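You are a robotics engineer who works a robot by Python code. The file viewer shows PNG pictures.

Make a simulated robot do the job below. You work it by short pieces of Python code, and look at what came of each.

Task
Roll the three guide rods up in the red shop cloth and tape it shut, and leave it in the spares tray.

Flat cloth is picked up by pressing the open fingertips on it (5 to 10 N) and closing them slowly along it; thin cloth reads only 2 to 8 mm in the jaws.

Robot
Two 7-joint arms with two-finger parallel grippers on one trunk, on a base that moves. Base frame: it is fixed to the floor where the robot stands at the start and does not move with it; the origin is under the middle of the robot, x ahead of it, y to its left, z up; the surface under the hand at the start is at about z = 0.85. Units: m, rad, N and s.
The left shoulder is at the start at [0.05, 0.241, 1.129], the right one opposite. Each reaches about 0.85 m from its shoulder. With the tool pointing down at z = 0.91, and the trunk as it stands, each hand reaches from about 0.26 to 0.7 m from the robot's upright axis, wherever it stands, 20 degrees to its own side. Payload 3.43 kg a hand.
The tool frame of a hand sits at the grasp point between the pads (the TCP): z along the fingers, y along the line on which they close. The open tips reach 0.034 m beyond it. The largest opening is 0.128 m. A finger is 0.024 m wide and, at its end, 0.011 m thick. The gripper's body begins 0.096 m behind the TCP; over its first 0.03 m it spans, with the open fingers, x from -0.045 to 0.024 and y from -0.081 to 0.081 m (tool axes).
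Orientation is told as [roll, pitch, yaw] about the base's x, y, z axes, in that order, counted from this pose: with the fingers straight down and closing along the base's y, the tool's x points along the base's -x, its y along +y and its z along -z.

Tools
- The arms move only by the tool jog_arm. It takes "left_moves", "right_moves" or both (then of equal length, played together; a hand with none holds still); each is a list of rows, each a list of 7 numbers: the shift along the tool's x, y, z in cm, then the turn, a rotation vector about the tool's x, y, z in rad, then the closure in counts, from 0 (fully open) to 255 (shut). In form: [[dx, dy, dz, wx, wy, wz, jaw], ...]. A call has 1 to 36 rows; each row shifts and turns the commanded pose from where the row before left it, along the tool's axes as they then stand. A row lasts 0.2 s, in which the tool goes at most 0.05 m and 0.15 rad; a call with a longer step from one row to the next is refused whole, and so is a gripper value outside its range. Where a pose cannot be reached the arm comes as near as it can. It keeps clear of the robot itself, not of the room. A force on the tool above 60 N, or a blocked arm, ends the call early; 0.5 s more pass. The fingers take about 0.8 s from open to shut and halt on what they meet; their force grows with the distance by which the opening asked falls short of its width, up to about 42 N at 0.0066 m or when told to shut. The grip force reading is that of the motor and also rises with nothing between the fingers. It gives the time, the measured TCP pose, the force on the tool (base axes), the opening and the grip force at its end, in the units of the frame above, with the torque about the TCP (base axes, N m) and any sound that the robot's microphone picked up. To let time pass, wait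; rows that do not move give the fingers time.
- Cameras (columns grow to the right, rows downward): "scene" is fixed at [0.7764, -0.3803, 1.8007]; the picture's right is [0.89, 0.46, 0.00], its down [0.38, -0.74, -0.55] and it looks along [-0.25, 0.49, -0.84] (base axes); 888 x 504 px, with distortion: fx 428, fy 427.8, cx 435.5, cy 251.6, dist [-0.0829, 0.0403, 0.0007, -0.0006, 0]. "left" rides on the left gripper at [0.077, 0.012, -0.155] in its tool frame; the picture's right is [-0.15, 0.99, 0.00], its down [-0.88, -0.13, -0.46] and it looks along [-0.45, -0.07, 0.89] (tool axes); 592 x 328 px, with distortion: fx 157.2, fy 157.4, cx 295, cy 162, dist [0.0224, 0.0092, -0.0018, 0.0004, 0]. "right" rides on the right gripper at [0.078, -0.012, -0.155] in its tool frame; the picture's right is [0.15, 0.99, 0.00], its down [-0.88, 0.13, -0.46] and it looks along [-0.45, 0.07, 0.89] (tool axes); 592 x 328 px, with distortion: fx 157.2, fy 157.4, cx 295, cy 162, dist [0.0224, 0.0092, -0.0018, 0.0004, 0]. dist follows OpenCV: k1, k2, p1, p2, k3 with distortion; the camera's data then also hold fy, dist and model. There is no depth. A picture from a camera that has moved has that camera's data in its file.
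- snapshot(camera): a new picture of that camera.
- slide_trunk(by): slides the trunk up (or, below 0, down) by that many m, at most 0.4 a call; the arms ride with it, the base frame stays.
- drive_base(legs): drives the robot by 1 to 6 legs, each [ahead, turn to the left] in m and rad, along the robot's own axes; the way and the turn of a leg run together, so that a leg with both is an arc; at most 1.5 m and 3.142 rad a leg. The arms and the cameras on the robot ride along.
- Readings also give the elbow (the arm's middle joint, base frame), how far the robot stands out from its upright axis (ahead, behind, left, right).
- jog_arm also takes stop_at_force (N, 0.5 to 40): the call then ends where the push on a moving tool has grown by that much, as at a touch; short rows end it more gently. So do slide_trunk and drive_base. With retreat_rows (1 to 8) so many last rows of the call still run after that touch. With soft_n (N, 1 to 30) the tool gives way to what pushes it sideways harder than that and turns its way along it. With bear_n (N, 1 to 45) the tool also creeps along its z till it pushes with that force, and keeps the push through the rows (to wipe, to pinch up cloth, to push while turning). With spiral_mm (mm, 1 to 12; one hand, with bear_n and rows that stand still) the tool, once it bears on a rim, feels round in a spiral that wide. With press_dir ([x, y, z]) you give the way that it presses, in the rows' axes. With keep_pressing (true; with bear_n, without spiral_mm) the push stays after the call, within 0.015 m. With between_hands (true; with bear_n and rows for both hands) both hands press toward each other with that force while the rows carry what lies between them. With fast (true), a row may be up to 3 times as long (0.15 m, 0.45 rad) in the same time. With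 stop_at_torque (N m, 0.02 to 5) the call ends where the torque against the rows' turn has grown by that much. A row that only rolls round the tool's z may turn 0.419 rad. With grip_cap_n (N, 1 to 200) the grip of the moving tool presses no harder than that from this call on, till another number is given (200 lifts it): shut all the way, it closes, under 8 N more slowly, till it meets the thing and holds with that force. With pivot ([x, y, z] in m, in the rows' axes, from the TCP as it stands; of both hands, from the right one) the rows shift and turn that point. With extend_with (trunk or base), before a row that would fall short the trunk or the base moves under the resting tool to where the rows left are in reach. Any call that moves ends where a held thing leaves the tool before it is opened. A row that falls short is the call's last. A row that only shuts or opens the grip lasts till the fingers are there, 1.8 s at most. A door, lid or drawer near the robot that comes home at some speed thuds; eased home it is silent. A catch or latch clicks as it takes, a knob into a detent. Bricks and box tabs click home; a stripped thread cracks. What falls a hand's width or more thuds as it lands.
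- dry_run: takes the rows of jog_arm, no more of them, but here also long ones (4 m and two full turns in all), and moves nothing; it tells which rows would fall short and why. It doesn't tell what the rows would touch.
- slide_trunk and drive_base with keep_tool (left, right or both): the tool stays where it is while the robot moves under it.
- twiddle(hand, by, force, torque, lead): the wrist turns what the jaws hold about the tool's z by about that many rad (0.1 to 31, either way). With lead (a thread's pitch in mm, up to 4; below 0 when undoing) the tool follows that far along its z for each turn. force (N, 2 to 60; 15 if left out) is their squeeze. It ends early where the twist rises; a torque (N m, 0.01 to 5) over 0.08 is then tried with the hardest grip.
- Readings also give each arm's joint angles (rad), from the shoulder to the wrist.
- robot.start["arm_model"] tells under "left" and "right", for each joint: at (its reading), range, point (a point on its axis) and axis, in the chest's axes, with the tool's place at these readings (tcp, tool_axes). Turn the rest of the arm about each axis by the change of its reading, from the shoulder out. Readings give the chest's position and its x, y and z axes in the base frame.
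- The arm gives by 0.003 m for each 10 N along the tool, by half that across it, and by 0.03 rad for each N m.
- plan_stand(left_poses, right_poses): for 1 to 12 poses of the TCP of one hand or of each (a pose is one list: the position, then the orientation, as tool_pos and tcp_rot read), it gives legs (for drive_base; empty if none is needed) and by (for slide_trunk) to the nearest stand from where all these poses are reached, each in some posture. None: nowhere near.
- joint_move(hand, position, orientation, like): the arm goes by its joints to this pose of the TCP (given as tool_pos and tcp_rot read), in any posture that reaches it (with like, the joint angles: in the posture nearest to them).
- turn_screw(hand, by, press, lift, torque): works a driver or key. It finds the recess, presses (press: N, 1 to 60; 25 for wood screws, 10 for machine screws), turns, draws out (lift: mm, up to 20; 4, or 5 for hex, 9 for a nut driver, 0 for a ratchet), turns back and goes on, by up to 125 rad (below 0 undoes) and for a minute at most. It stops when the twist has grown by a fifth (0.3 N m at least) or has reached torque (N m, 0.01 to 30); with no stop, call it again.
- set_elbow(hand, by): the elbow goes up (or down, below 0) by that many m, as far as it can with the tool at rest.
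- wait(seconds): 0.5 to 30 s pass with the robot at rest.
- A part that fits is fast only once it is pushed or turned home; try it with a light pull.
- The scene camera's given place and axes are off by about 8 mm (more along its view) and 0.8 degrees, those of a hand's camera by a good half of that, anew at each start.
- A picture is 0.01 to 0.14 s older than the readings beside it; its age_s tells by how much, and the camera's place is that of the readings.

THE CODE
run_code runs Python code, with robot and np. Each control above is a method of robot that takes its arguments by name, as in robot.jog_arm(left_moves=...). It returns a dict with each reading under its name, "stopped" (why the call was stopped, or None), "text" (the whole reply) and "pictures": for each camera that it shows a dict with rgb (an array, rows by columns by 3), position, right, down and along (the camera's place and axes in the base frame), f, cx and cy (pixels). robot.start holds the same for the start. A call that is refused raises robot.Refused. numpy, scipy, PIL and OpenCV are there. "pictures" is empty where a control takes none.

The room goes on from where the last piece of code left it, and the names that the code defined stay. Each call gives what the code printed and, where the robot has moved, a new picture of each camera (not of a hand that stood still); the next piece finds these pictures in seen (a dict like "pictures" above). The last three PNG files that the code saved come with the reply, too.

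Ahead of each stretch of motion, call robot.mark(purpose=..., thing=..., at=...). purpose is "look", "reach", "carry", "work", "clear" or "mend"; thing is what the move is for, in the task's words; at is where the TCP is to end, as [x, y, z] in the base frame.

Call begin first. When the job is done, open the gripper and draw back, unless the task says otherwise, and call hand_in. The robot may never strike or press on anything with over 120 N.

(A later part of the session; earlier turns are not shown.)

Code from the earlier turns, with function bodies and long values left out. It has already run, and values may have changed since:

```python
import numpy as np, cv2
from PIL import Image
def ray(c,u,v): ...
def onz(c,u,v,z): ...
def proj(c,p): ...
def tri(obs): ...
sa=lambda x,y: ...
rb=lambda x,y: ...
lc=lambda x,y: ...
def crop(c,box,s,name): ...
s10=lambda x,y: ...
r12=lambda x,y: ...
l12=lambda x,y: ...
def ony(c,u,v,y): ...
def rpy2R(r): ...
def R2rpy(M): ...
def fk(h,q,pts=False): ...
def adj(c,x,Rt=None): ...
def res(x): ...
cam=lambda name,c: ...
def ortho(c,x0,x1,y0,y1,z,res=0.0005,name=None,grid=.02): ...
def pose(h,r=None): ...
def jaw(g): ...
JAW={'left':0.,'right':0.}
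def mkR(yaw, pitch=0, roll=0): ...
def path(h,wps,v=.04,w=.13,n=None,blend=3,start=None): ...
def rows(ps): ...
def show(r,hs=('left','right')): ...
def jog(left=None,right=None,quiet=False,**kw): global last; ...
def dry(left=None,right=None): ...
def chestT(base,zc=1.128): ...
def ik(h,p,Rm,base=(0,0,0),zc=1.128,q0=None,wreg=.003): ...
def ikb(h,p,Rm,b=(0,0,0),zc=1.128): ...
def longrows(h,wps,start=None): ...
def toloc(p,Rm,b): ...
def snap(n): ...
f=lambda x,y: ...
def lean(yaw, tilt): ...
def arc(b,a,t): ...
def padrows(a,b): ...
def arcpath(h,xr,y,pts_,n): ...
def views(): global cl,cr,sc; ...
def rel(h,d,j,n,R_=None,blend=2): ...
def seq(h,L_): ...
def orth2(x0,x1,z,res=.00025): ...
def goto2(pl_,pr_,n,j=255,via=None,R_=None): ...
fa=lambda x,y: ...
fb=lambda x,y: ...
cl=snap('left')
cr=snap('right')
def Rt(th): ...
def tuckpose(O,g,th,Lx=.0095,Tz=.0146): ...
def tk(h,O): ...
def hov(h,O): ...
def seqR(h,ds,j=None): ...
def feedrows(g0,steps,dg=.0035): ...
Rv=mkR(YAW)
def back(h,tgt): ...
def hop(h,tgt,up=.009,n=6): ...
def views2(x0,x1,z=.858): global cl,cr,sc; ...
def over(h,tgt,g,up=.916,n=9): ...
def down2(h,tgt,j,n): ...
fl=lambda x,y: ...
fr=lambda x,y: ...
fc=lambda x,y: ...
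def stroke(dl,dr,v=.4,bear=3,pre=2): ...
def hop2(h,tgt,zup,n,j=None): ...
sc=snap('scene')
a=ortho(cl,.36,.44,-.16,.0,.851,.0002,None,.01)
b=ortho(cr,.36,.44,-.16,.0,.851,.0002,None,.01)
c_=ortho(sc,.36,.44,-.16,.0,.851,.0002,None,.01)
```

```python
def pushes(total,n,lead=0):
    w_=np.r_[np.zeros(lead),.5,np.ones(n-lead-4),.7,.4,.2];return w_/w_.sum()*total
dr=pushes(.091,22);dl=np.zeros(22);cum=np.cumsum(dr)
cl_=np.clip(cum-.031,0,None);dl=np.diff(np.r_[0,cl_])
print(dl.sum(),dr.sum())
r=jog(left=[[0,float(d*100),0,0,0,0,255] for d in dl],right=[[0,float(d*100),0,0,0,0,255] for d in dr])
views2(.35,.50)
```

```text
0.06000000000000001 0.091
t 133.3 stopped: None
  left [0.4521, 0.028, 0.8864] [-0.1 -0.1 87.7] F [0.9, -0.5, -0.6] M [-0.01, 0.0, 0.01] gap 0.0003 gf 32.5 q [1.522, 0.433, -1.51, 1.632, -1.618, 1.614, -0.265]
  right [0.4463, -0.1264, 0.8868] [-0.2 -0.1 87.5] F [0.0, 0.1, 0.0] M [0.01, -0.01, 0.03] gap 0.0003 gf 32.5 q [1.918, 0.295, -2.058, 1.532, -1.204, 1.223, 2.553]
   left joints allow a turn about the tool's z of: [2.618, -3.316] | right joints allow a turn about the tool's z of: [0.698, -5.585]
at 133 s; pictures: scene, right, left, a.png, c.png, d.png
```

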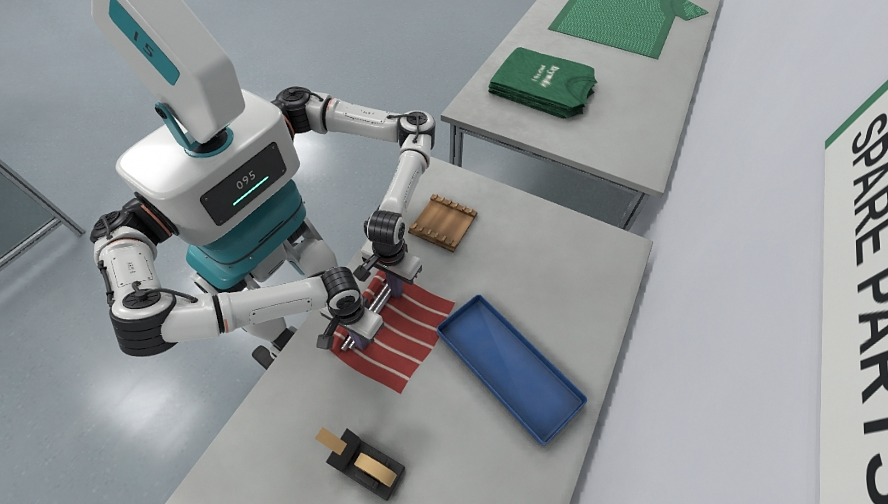

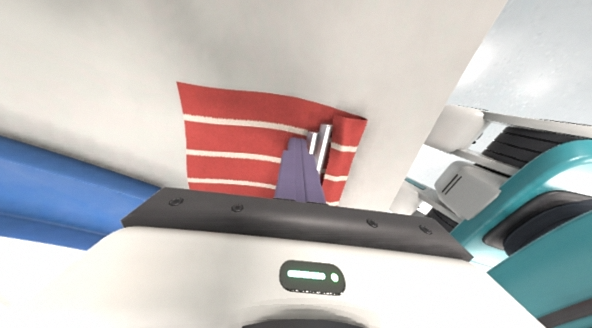

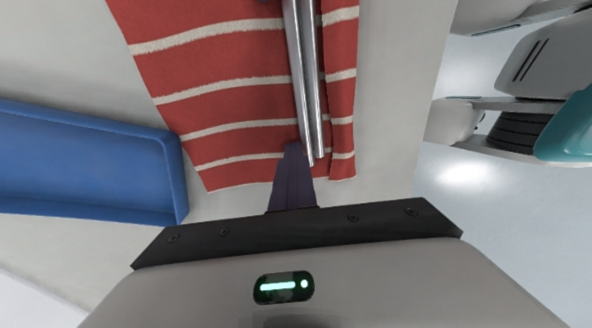

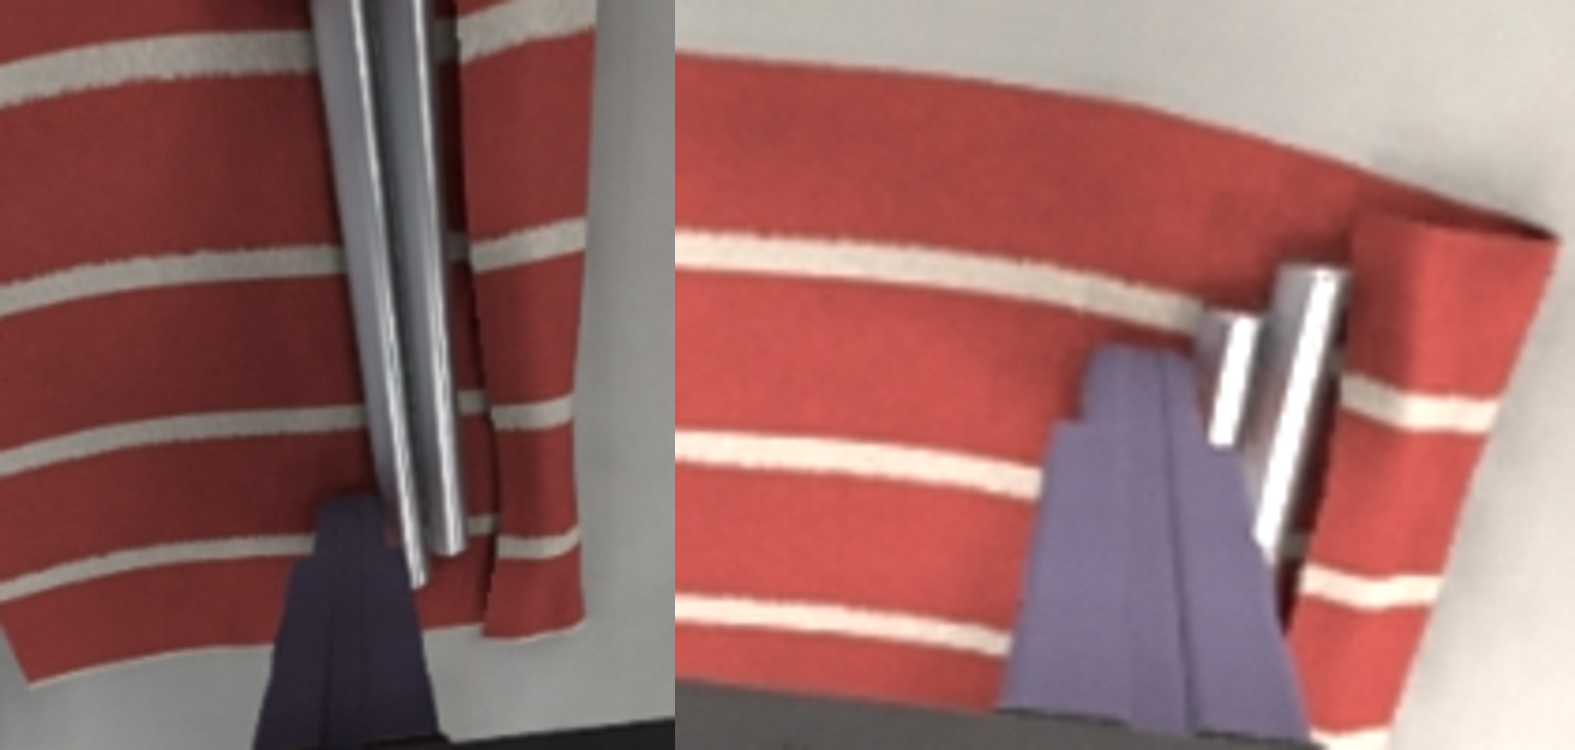

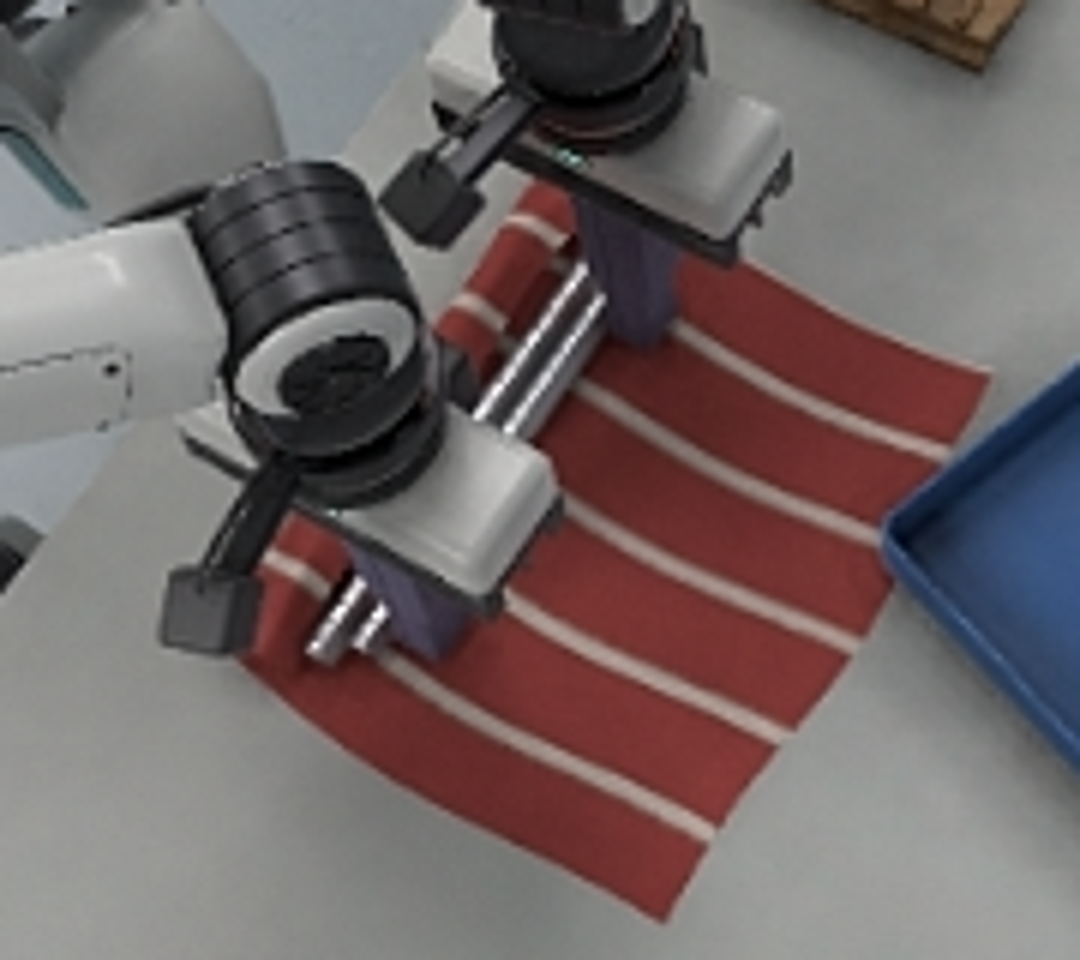

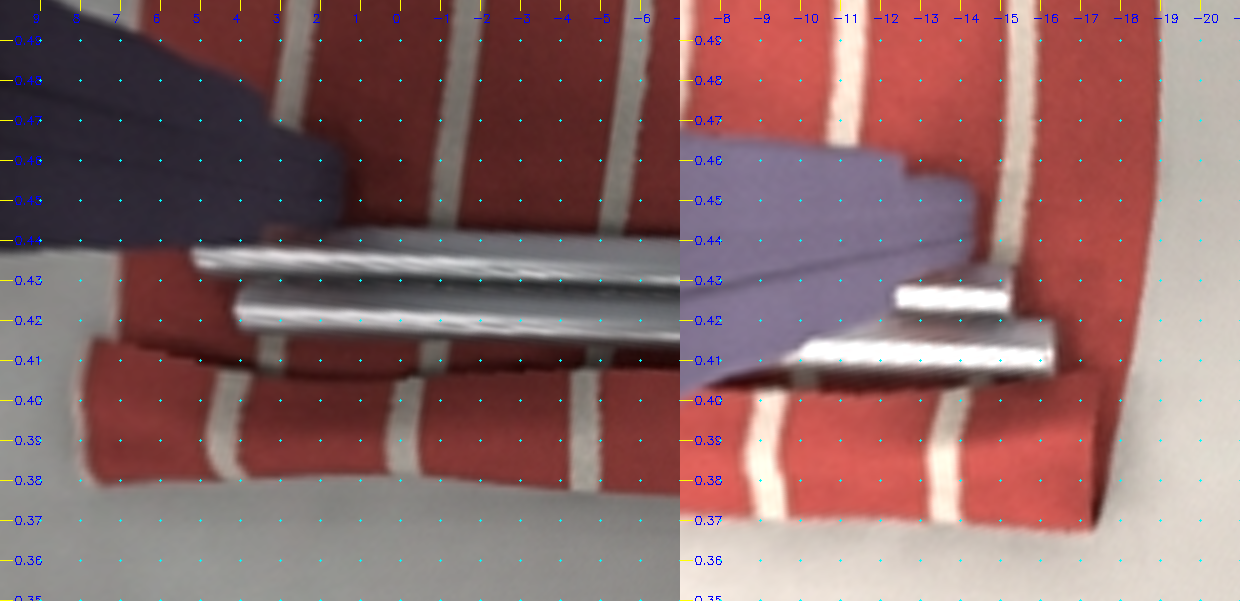

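```python
def hop3(h,tgt,zup,n,j=None,away=(0,0,0)):
    p0=pose(h)[0];tgt=np.array(tgt)
    return rows(path(h,[(np.r_[p0[:2],zup]+away,None,None,.007),(np.r_[tgt[:2],zup],Rv,j,.02),(tgt,Rv,j,.005)],n=n,blend=2))
r=jog(left=hop3('left',(.392,.024,.9012),.909,10,away=(.004,0,0)),right=hop3('right',(.3828,-.131,.9012),.909,10,away=(.004,0,0)),quiet=True)
r=stroke(-.018,-.019)
def up_open(h,tgt,g,n=8):
    p0=pose(h)[0];tgt=np.array(tgt)
    return rows(path(h,[(p0+[0,0,.012],None,None,.005),(tgt,Rv,jaw(g),.01)],n=n,blend=2))
r=jog(left=up_open('left',(.407,.024,.912),.086),right=up_open('right',(.398,-.131,.912),.088))
views2(.34,.47)
def hgt(x0=.35,x1=.42):
    a=ortho(cl,x0,x1,-.14,.06,.851,.0002,None,.01);b=ortho(cr,x0,x1,-.14,.06,.851,.0002,None,.01)
    Image.fromarray(np.concatenate([a,b],0)).resize((1500,int((a.shape[0]+b.shape[0])*1.5)),Image.BICUBIC).save('b.png')
hgt()
```

```text
t 137.9 stopped: None
  left [0.3736, 0.0239, 0.8988] [ 0.   0.2 87.3] F [0.0, 0.5, 2.3] M [0.01, 0.0, 0.0] gap 0.0003 gf 32.6 q [1.529, 0.466, -1.487, 1.916, -1.585, 1.641, -0.023]
  right [0.3647, -0.1288, 0.8978] [ 0.2 -0.3 87.4] F [0.5, 0.1, -0.8] M [-0.01, -0.03, 0.0] gap 0.0003 gf 32.3 q [2.021, 0.421, -2.063, 1.89, -1.241, 1.18, 2.766]
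   left joints allow a turn about the tool's z of: [2.967, -2.967] | right joints allow a turn about the tool's z of: [0.524, -5.76]
t 139.9 stopped: None
  left [0.4062, 0.024, 0.9113] [-0.4 -0.2 87.4] F [0.4, 0.0, -0.5] M [0.02, 0.0, 0.02] gap 0.086 gf 0.1 q [1.55, 0.452, -1.473, 1.799, -1.574, 1.662, -0.119]
  right [0.397, -0.1317, 0.9116] [ 0.2  0.2 87.5] F [0.3, 0.6, 0.1] M [0.0, -0.02, 0.02] gap 0.0875 gf 0.0 q [2.009, 0.389, -2.039, 1.752, -1.201, 1.239, 2.669]
   left joints allow a turn about the tool's z of: [2.793, -3.142] | right joints allow a turn about the tool's z of: [0.349, -5.76]
at 140 s; pictures: scene, right, left, c.png, d.png, b.png
```

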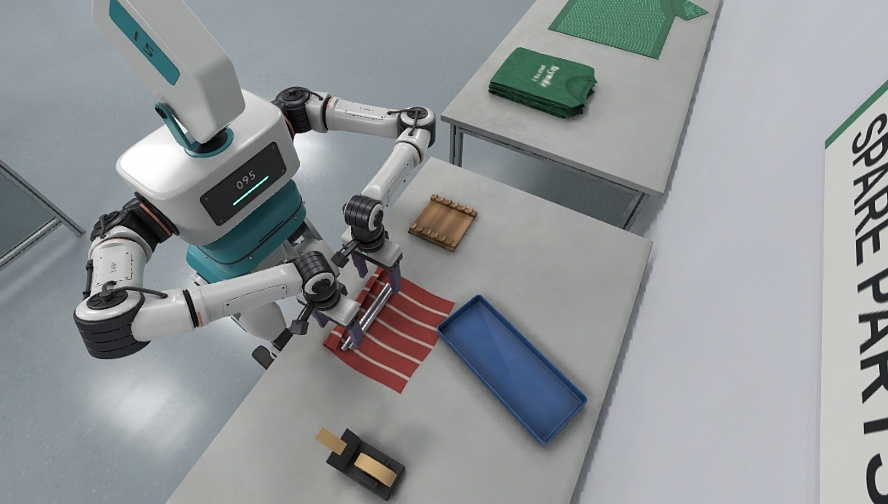

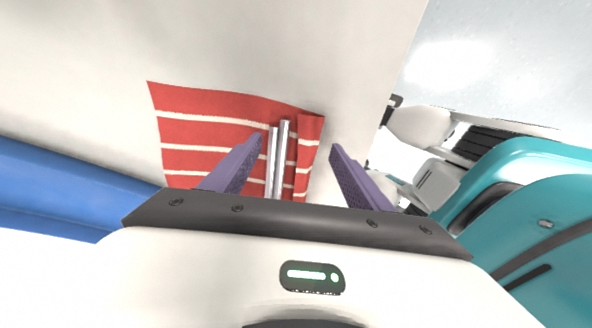

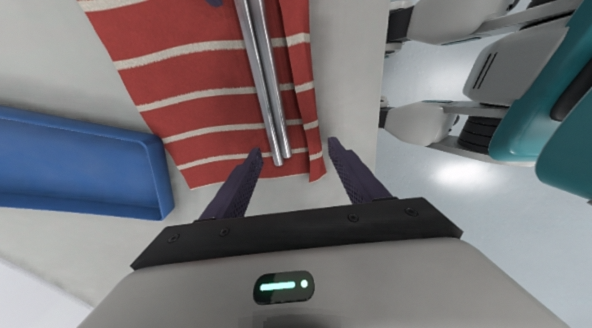

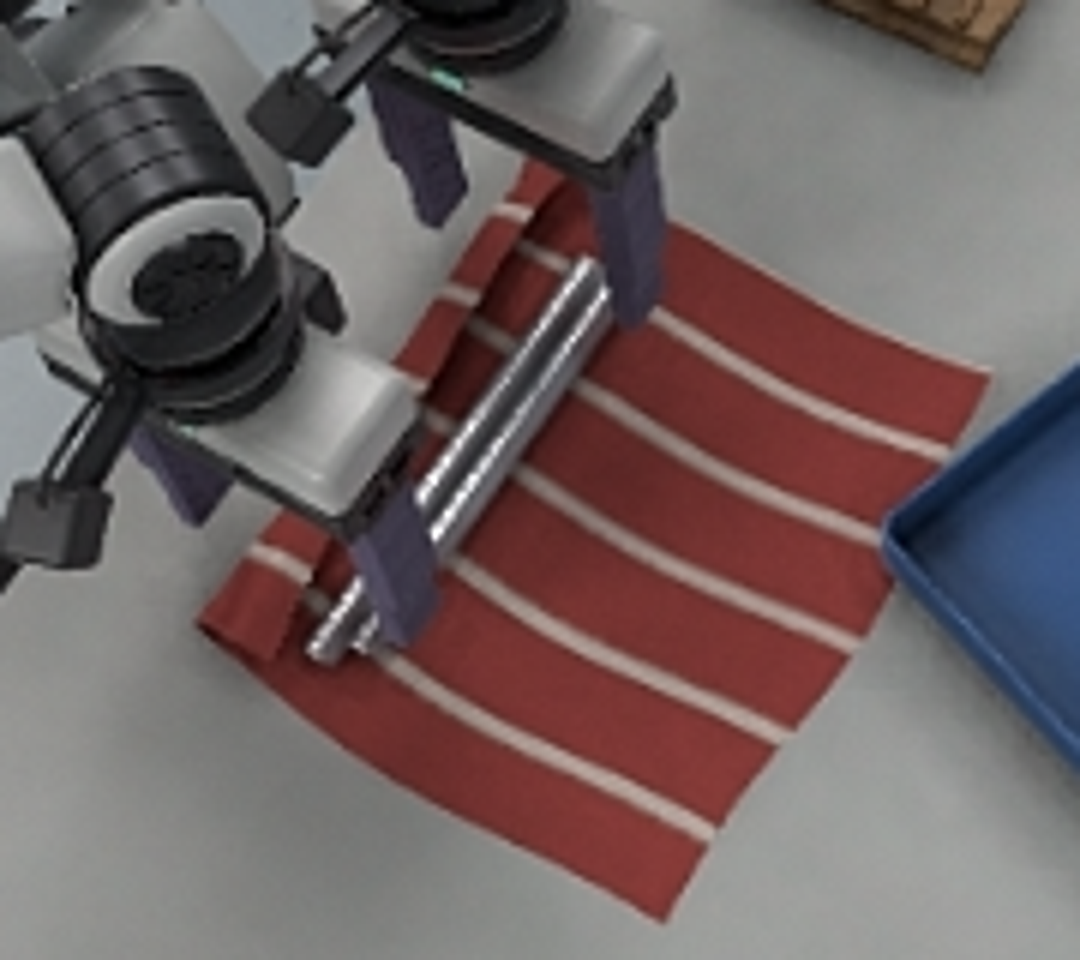

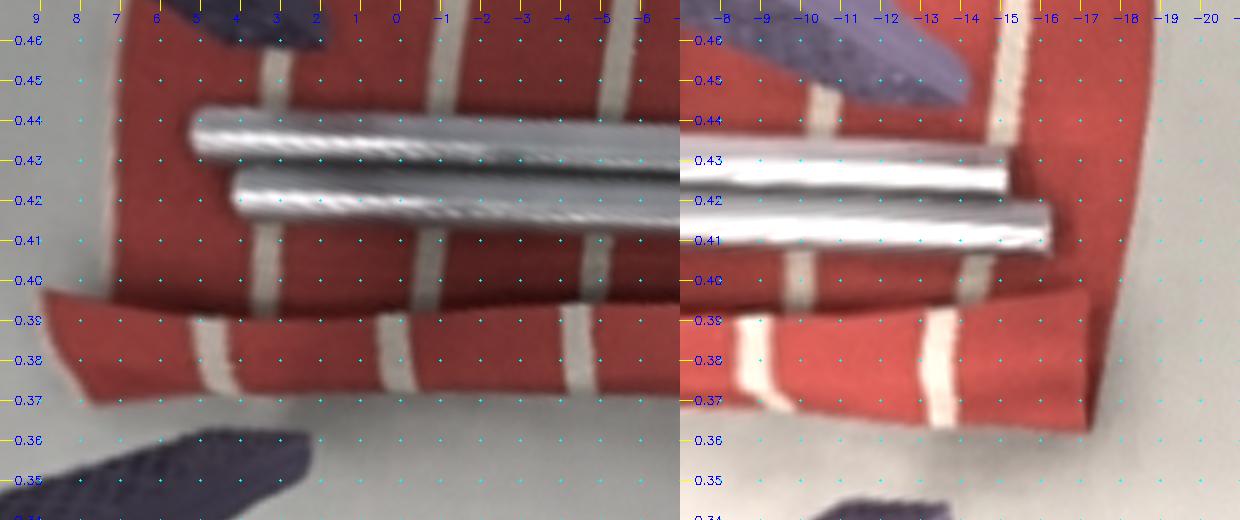

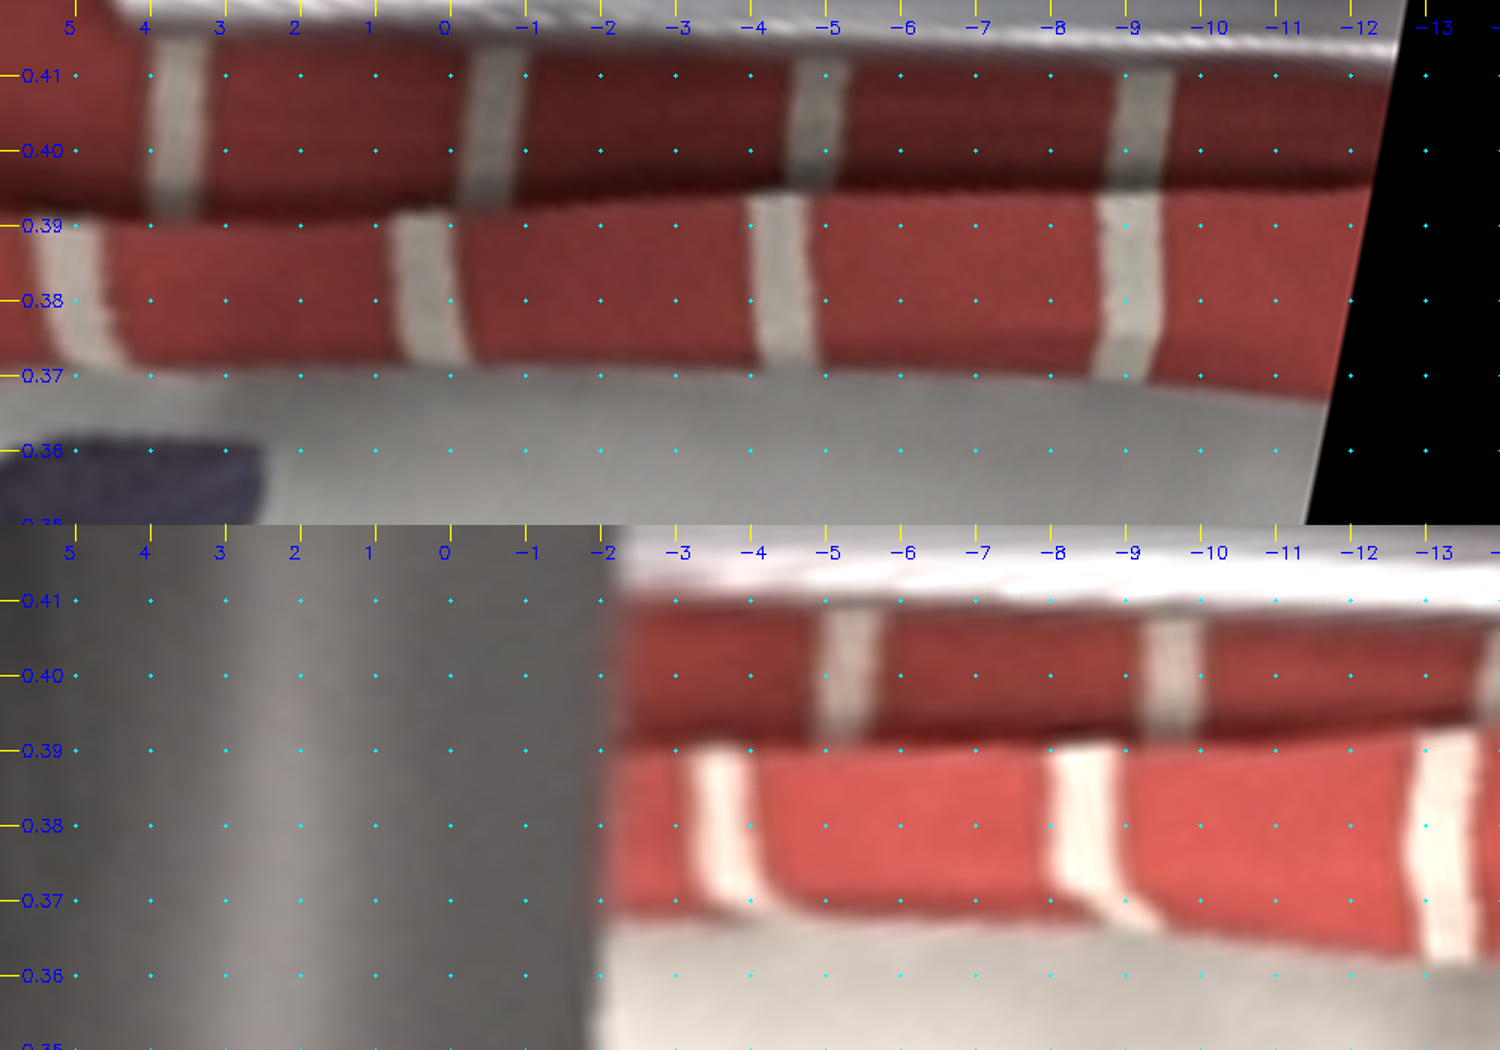

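```python
def rake(h,c1,g0,g1,n=8):
    p0=pose(h)[0]
    a=rows(path(h,[((p0[0],p0[1],.8878),Rv,None,.008)],n=5,blend=2))
    gs=np.linspace(g0,g1,n+1)[1:];d=(p0[0]-c1)*100
    sh=np.r_[.3,np.ones(n-1),.7];sh=sh/sh.sum()*d
    js=[int(round(jaw(g))) for g in gs]+[int(round(jaw(g1)))]
    return a+[[0,float(s_),0,0,0,0,j] for s_,j in zip(sh,js)]+[[0,0,0,0,0,0,js[-1]]]
r=jog(left=rake('left',.3915,.086,.0435),right=rake('right',.3845,.0875,.0435))
views2(.34,.47)
```

```text
t 143.9 stopped: None
  left [0.3935, 0.026, 0.887] [ 0.2 -0.1 87.3] F [0.2, -0.4, 0.4] M [0.01, -0.02, -0.02] gap 0.0442 gf 0.5 q [1.508, 0.463, -1.497, 1.85, -1.609, 1.63, -0.082]
  right [0.385, -0.1324, 0.8874] [-0.3 -0.1 87.4] F [0.8, 0.7, -0.7] M [0.02, -0.02, -0.01] gap 0.044 gf 0.6 q [1.984, 0.403, -2.068, 1.82, -1.264, 1.176, 2.726]
   left joints allow a turn about the tool's z of: [2.793, -3.142] | right joints allow a turn about the tool's z of: [0.524, -5.76]
at 144 s; pictures: scene, right, left, a.png, c.png, d.png
```

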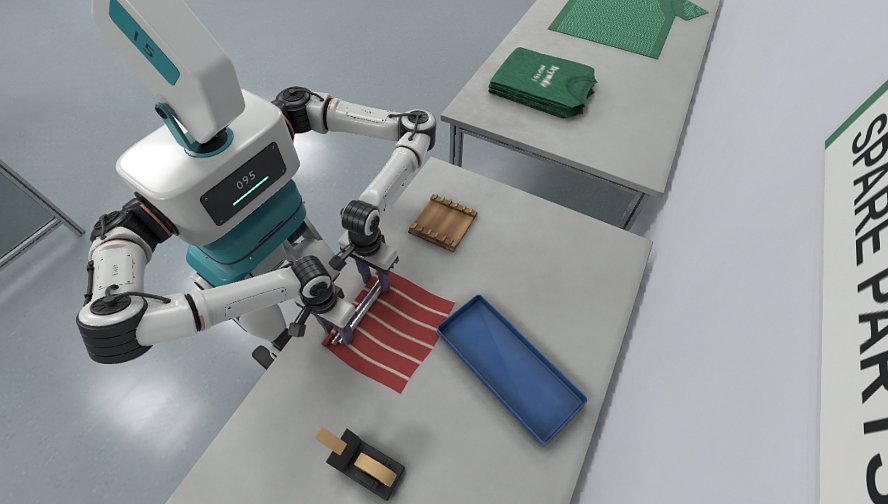

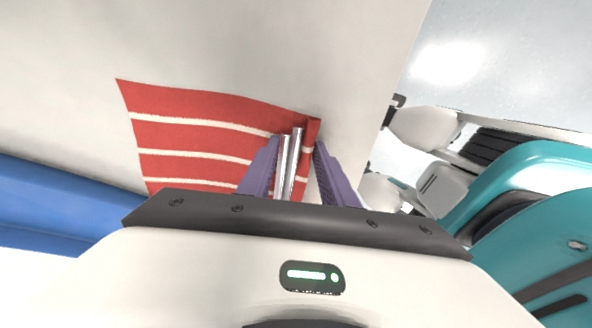

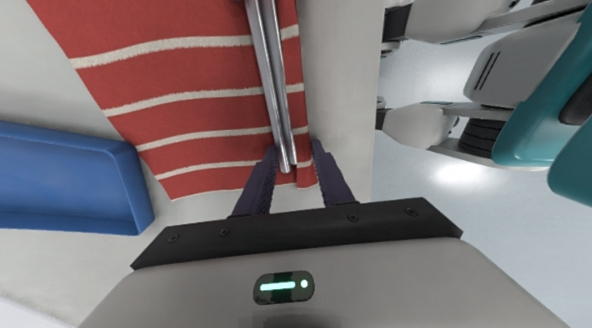

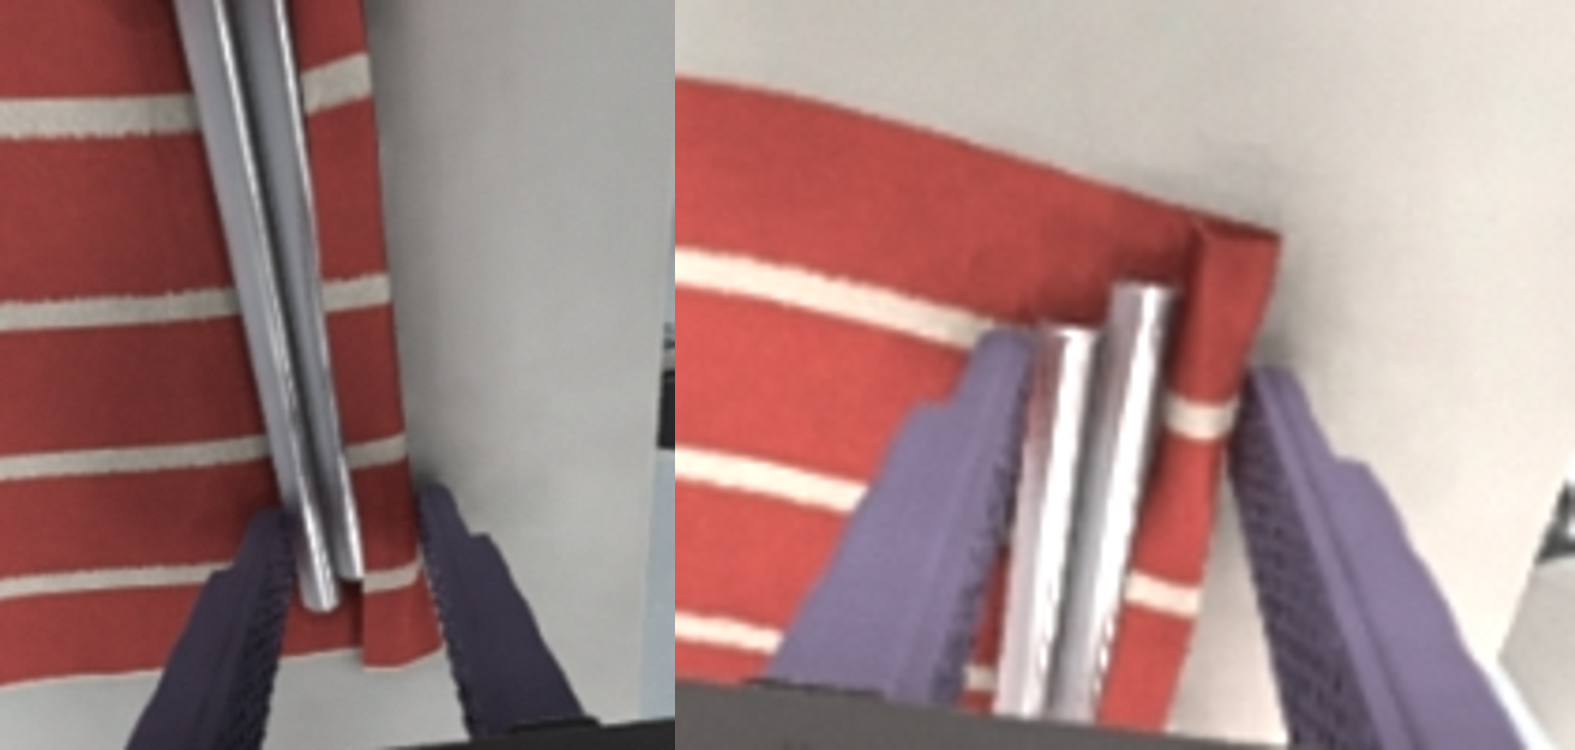

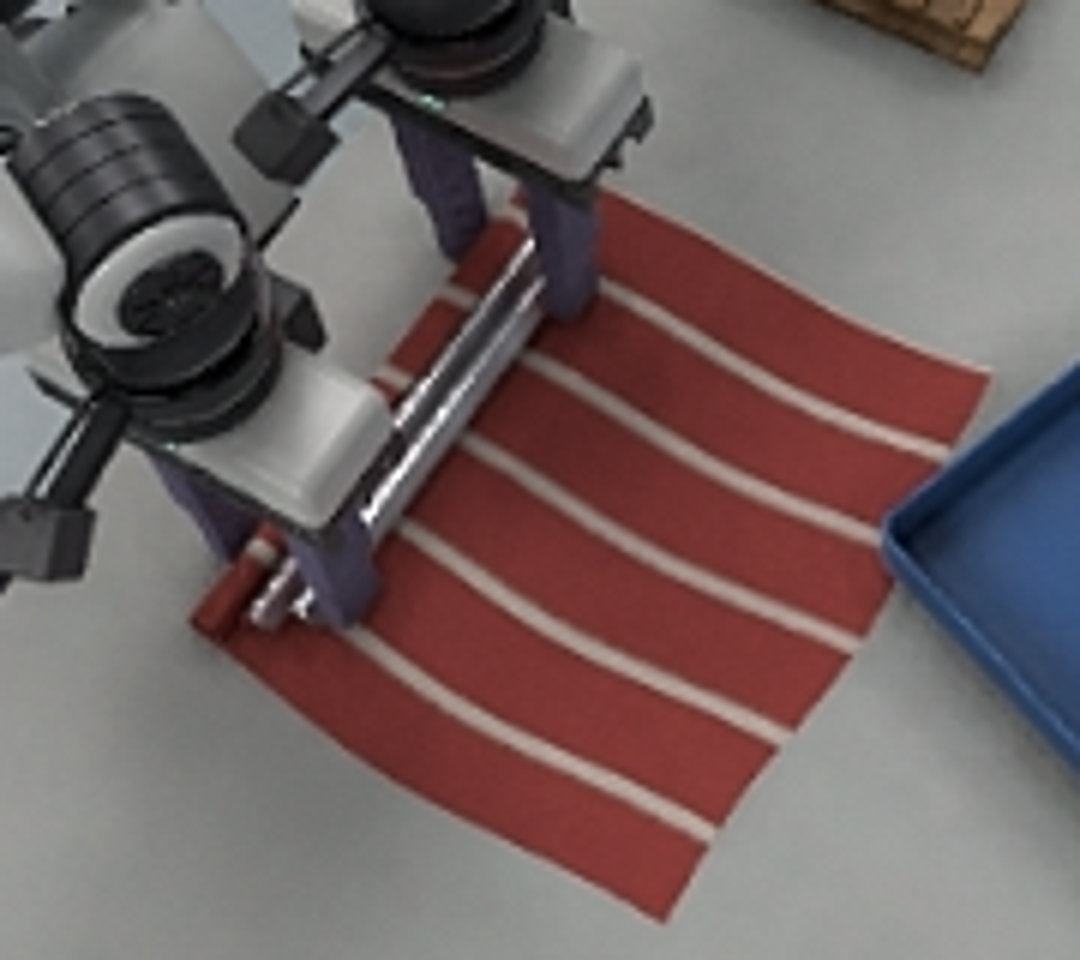

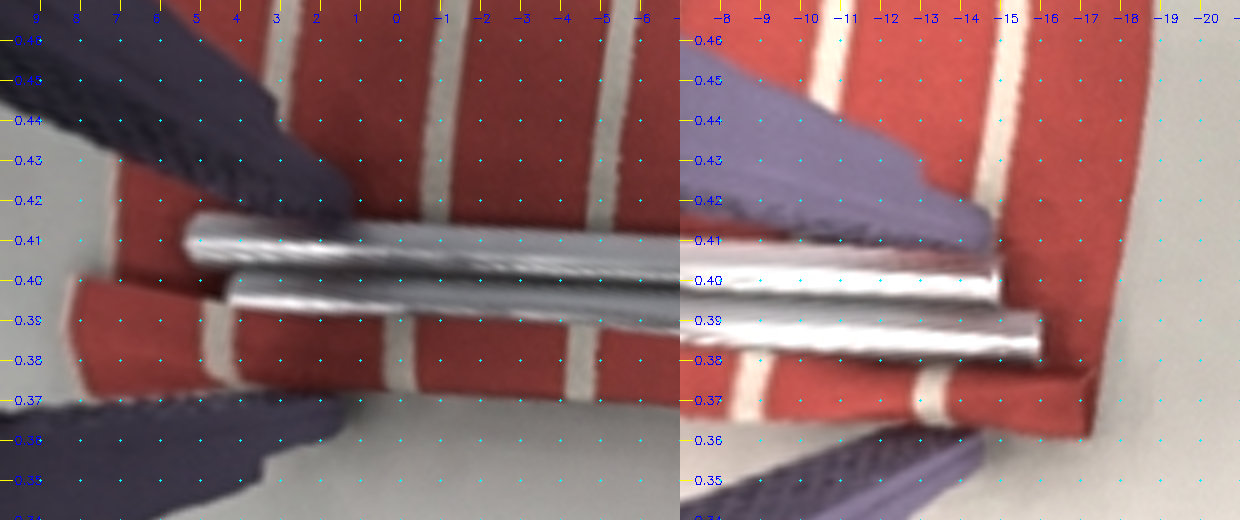

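```python
def release_to(h,tgt,g_open=.050,zup=.908,n=10):
    p0=pose(h)[0];tgt=np.array(tgt);j=int(round(jaw(g_open)))
    JAW[h]=j
    return [[0,0,0,0,0,0,j]]+rows(path(h,[(np.r_[p0[:2],zup],None,None,.007),(np.r_[tgt[:2],zup+.001],Rv,255,.004),(tgt,Rv,255,.004)],n=n,blend=2))
r=jog(left=release_to('left',(.3815,.024,.9022)),right=release_to('right',(.373,-.131,.9022)))
r=stroke(-.016,-.021,v=.35,pre=3)
views2(.34,.47)
```

```text
t 147.2 stopped: None
  left [0.3792, 0.0237, 0.9037] [ 0.2  0.  87.7] F [-0.2, 0.0, 0.2] M [0.01, 0.0, 0.05] gap 0.0001 gf 28.7 q [1.531, 0.457, -1.477, 1.888, -1.58, 1.655, -0.031]
  right [0.3717, -0.1316, 0.9033] [ 0.1  0.2 87.6] F [-0.9, -0.5, 0.5] M [0.0, 0.02, 0.01] gap 0.0 gf 28.1 q [2.019, 0.421, -2.049, 1.868, -1.241, 1.201, 2.749]
   left joints allow a turn about the tool's z of: [2.967, -2.967] | right joints allow a turn about the tool's z of: [0.524, -5.76]
t 149.8 stopped: None
  left [0.3624, 0.0233, 0.8989] [ 0.1  0.  87.7] F [-1.0, 0.4, 3.6] M [0.0, -0.01, -0.02] gap 0.0001 gf 28.7 q [1.522, 0.461, -1.48, 1.946, -1.587, 1.651, 0.021]
  right [0.35, -0.1298, 0.8997] [-0.2 -0.1 87.6] F [0.4, 0.0, 2.7] M [0.0, -0.04, -0.01] gap 0.0 gf 28.6 q [2.033, 0.44, -2.054, 1.953, -1.265, 1.18, 2.815]
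   left joints allow a turn about the tool's z of: [2.967, -2.967] | right joints allow a turn about the tool's z of: [0.524, -5.76]
at 150 s; pictures: scene, right, left, a.png, c.png, d.png
```

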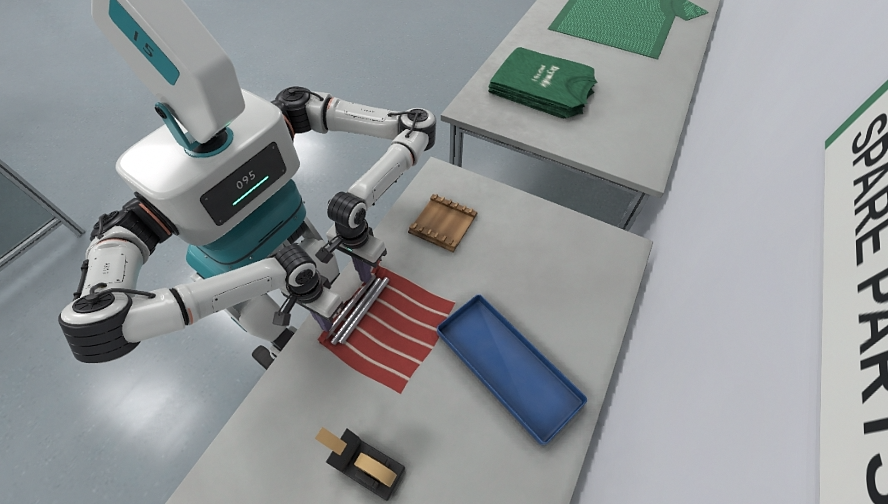

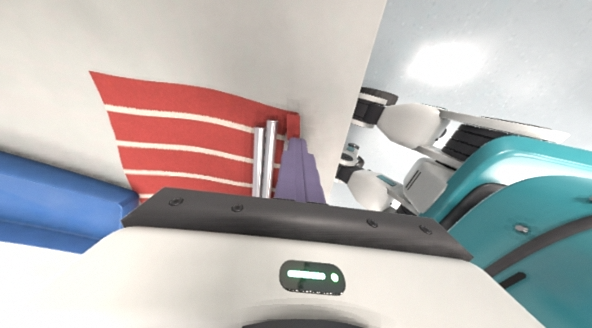

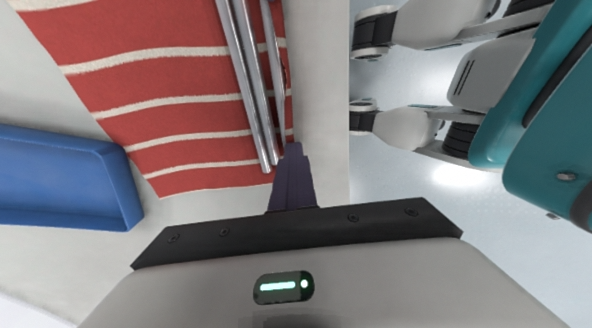

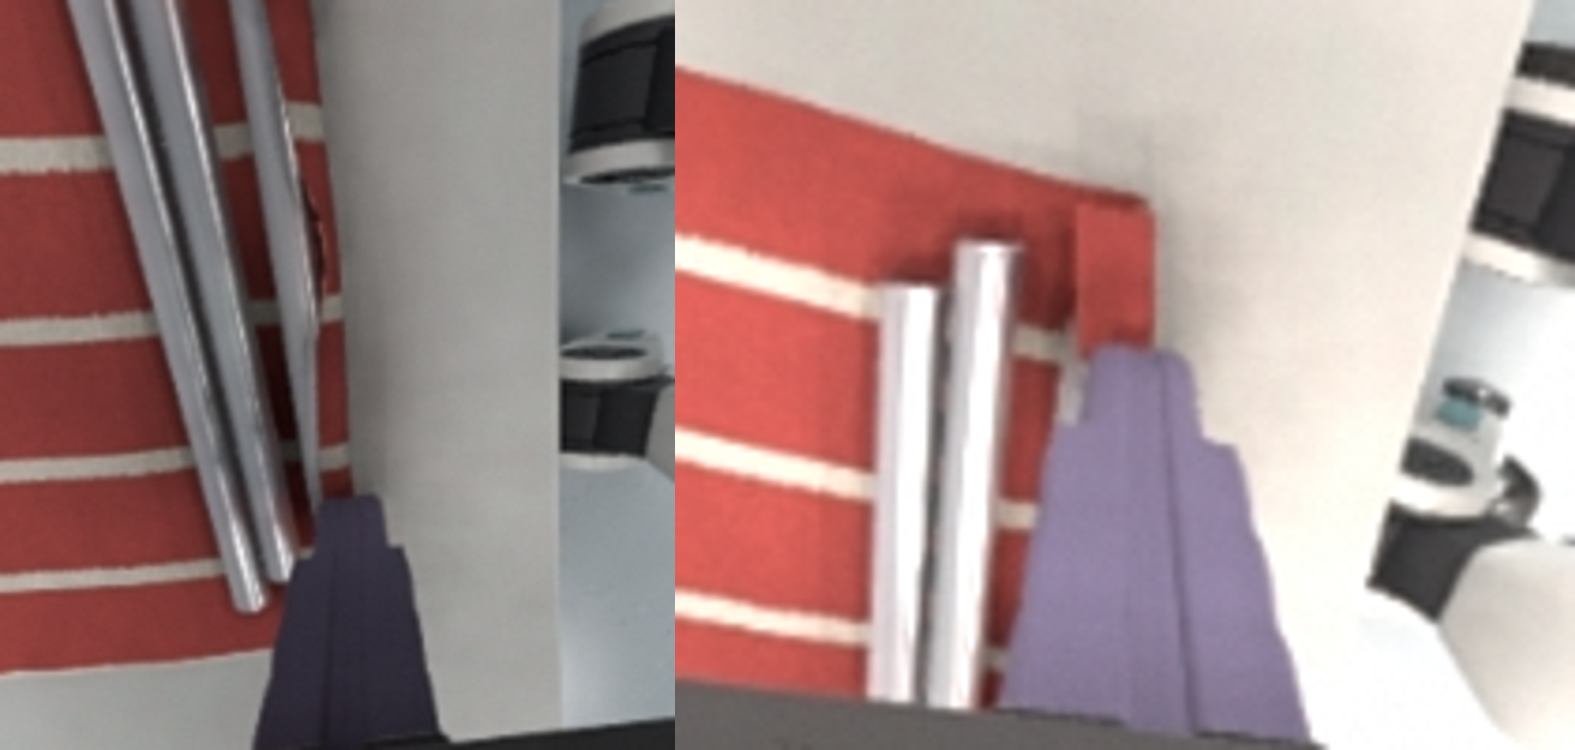

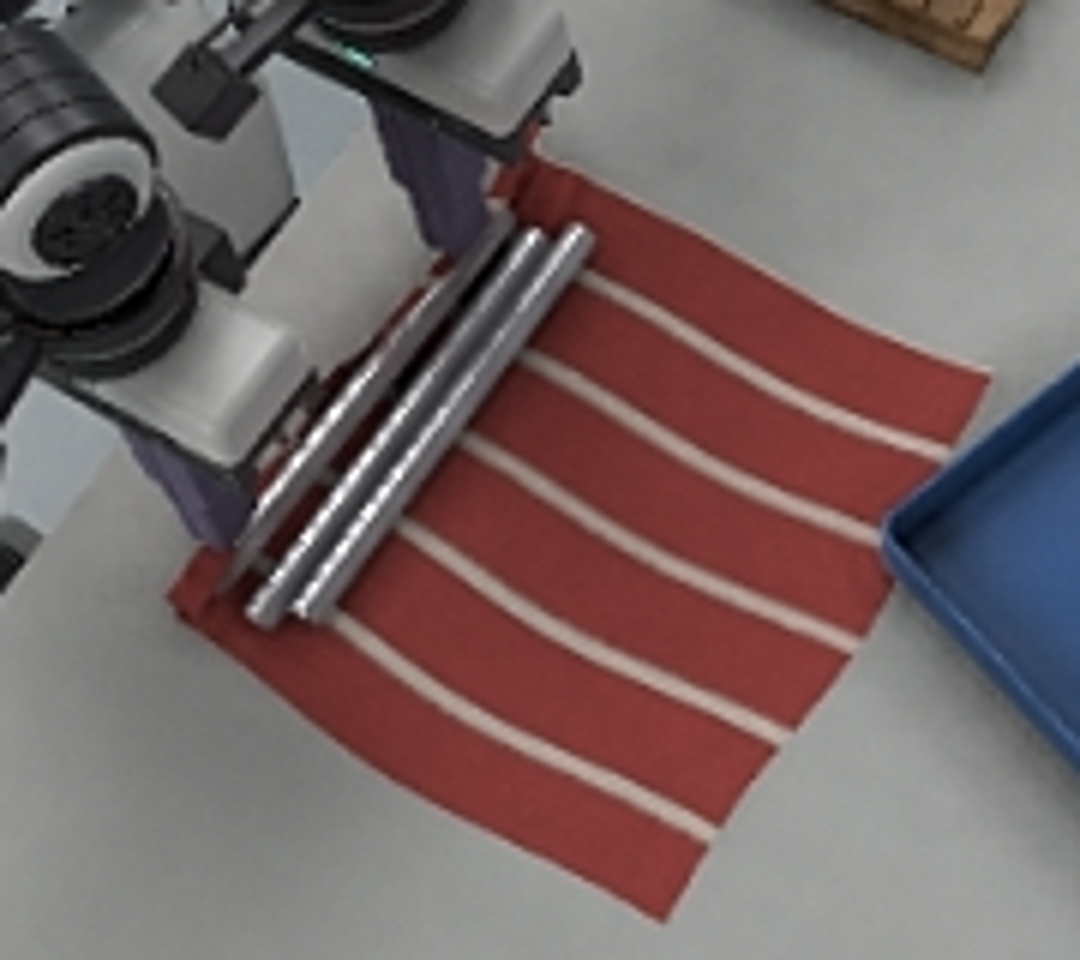

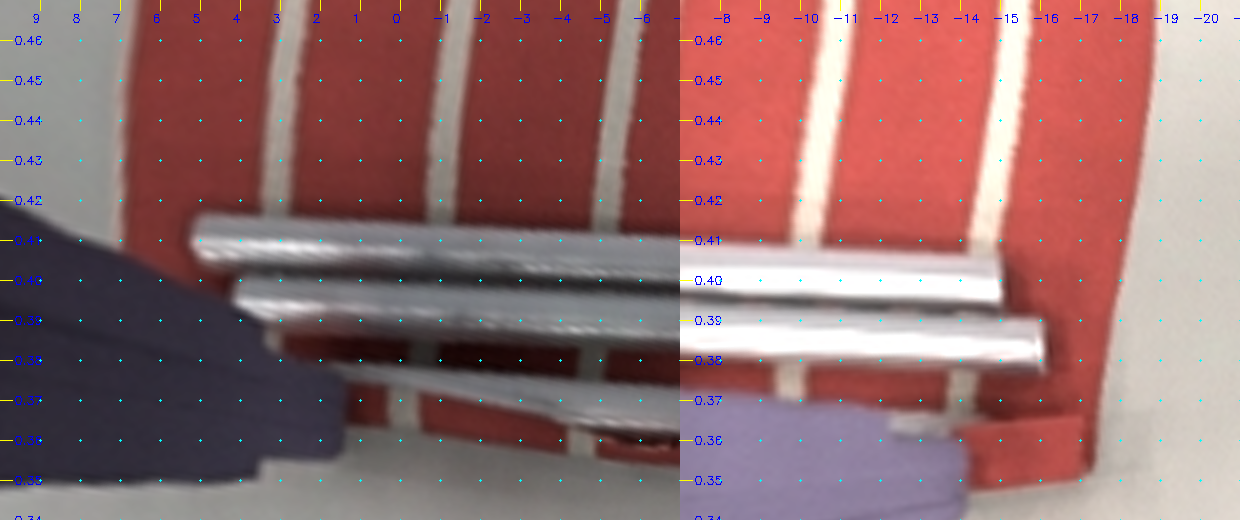

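```python
im=Image.fromarray(cl['rgb']).crop((255,0,310,150)).resize((55*9,150*9),Image.LANCZOS).rotate(90,expand=True);im.save('a.png')
crop(cr,(270,105,315,150),22,'b.png')
crop(sc,(312,258,392,348),12,'c.png')
```

```text
at 150 s; pictures: a.png, b.png, c.png
```

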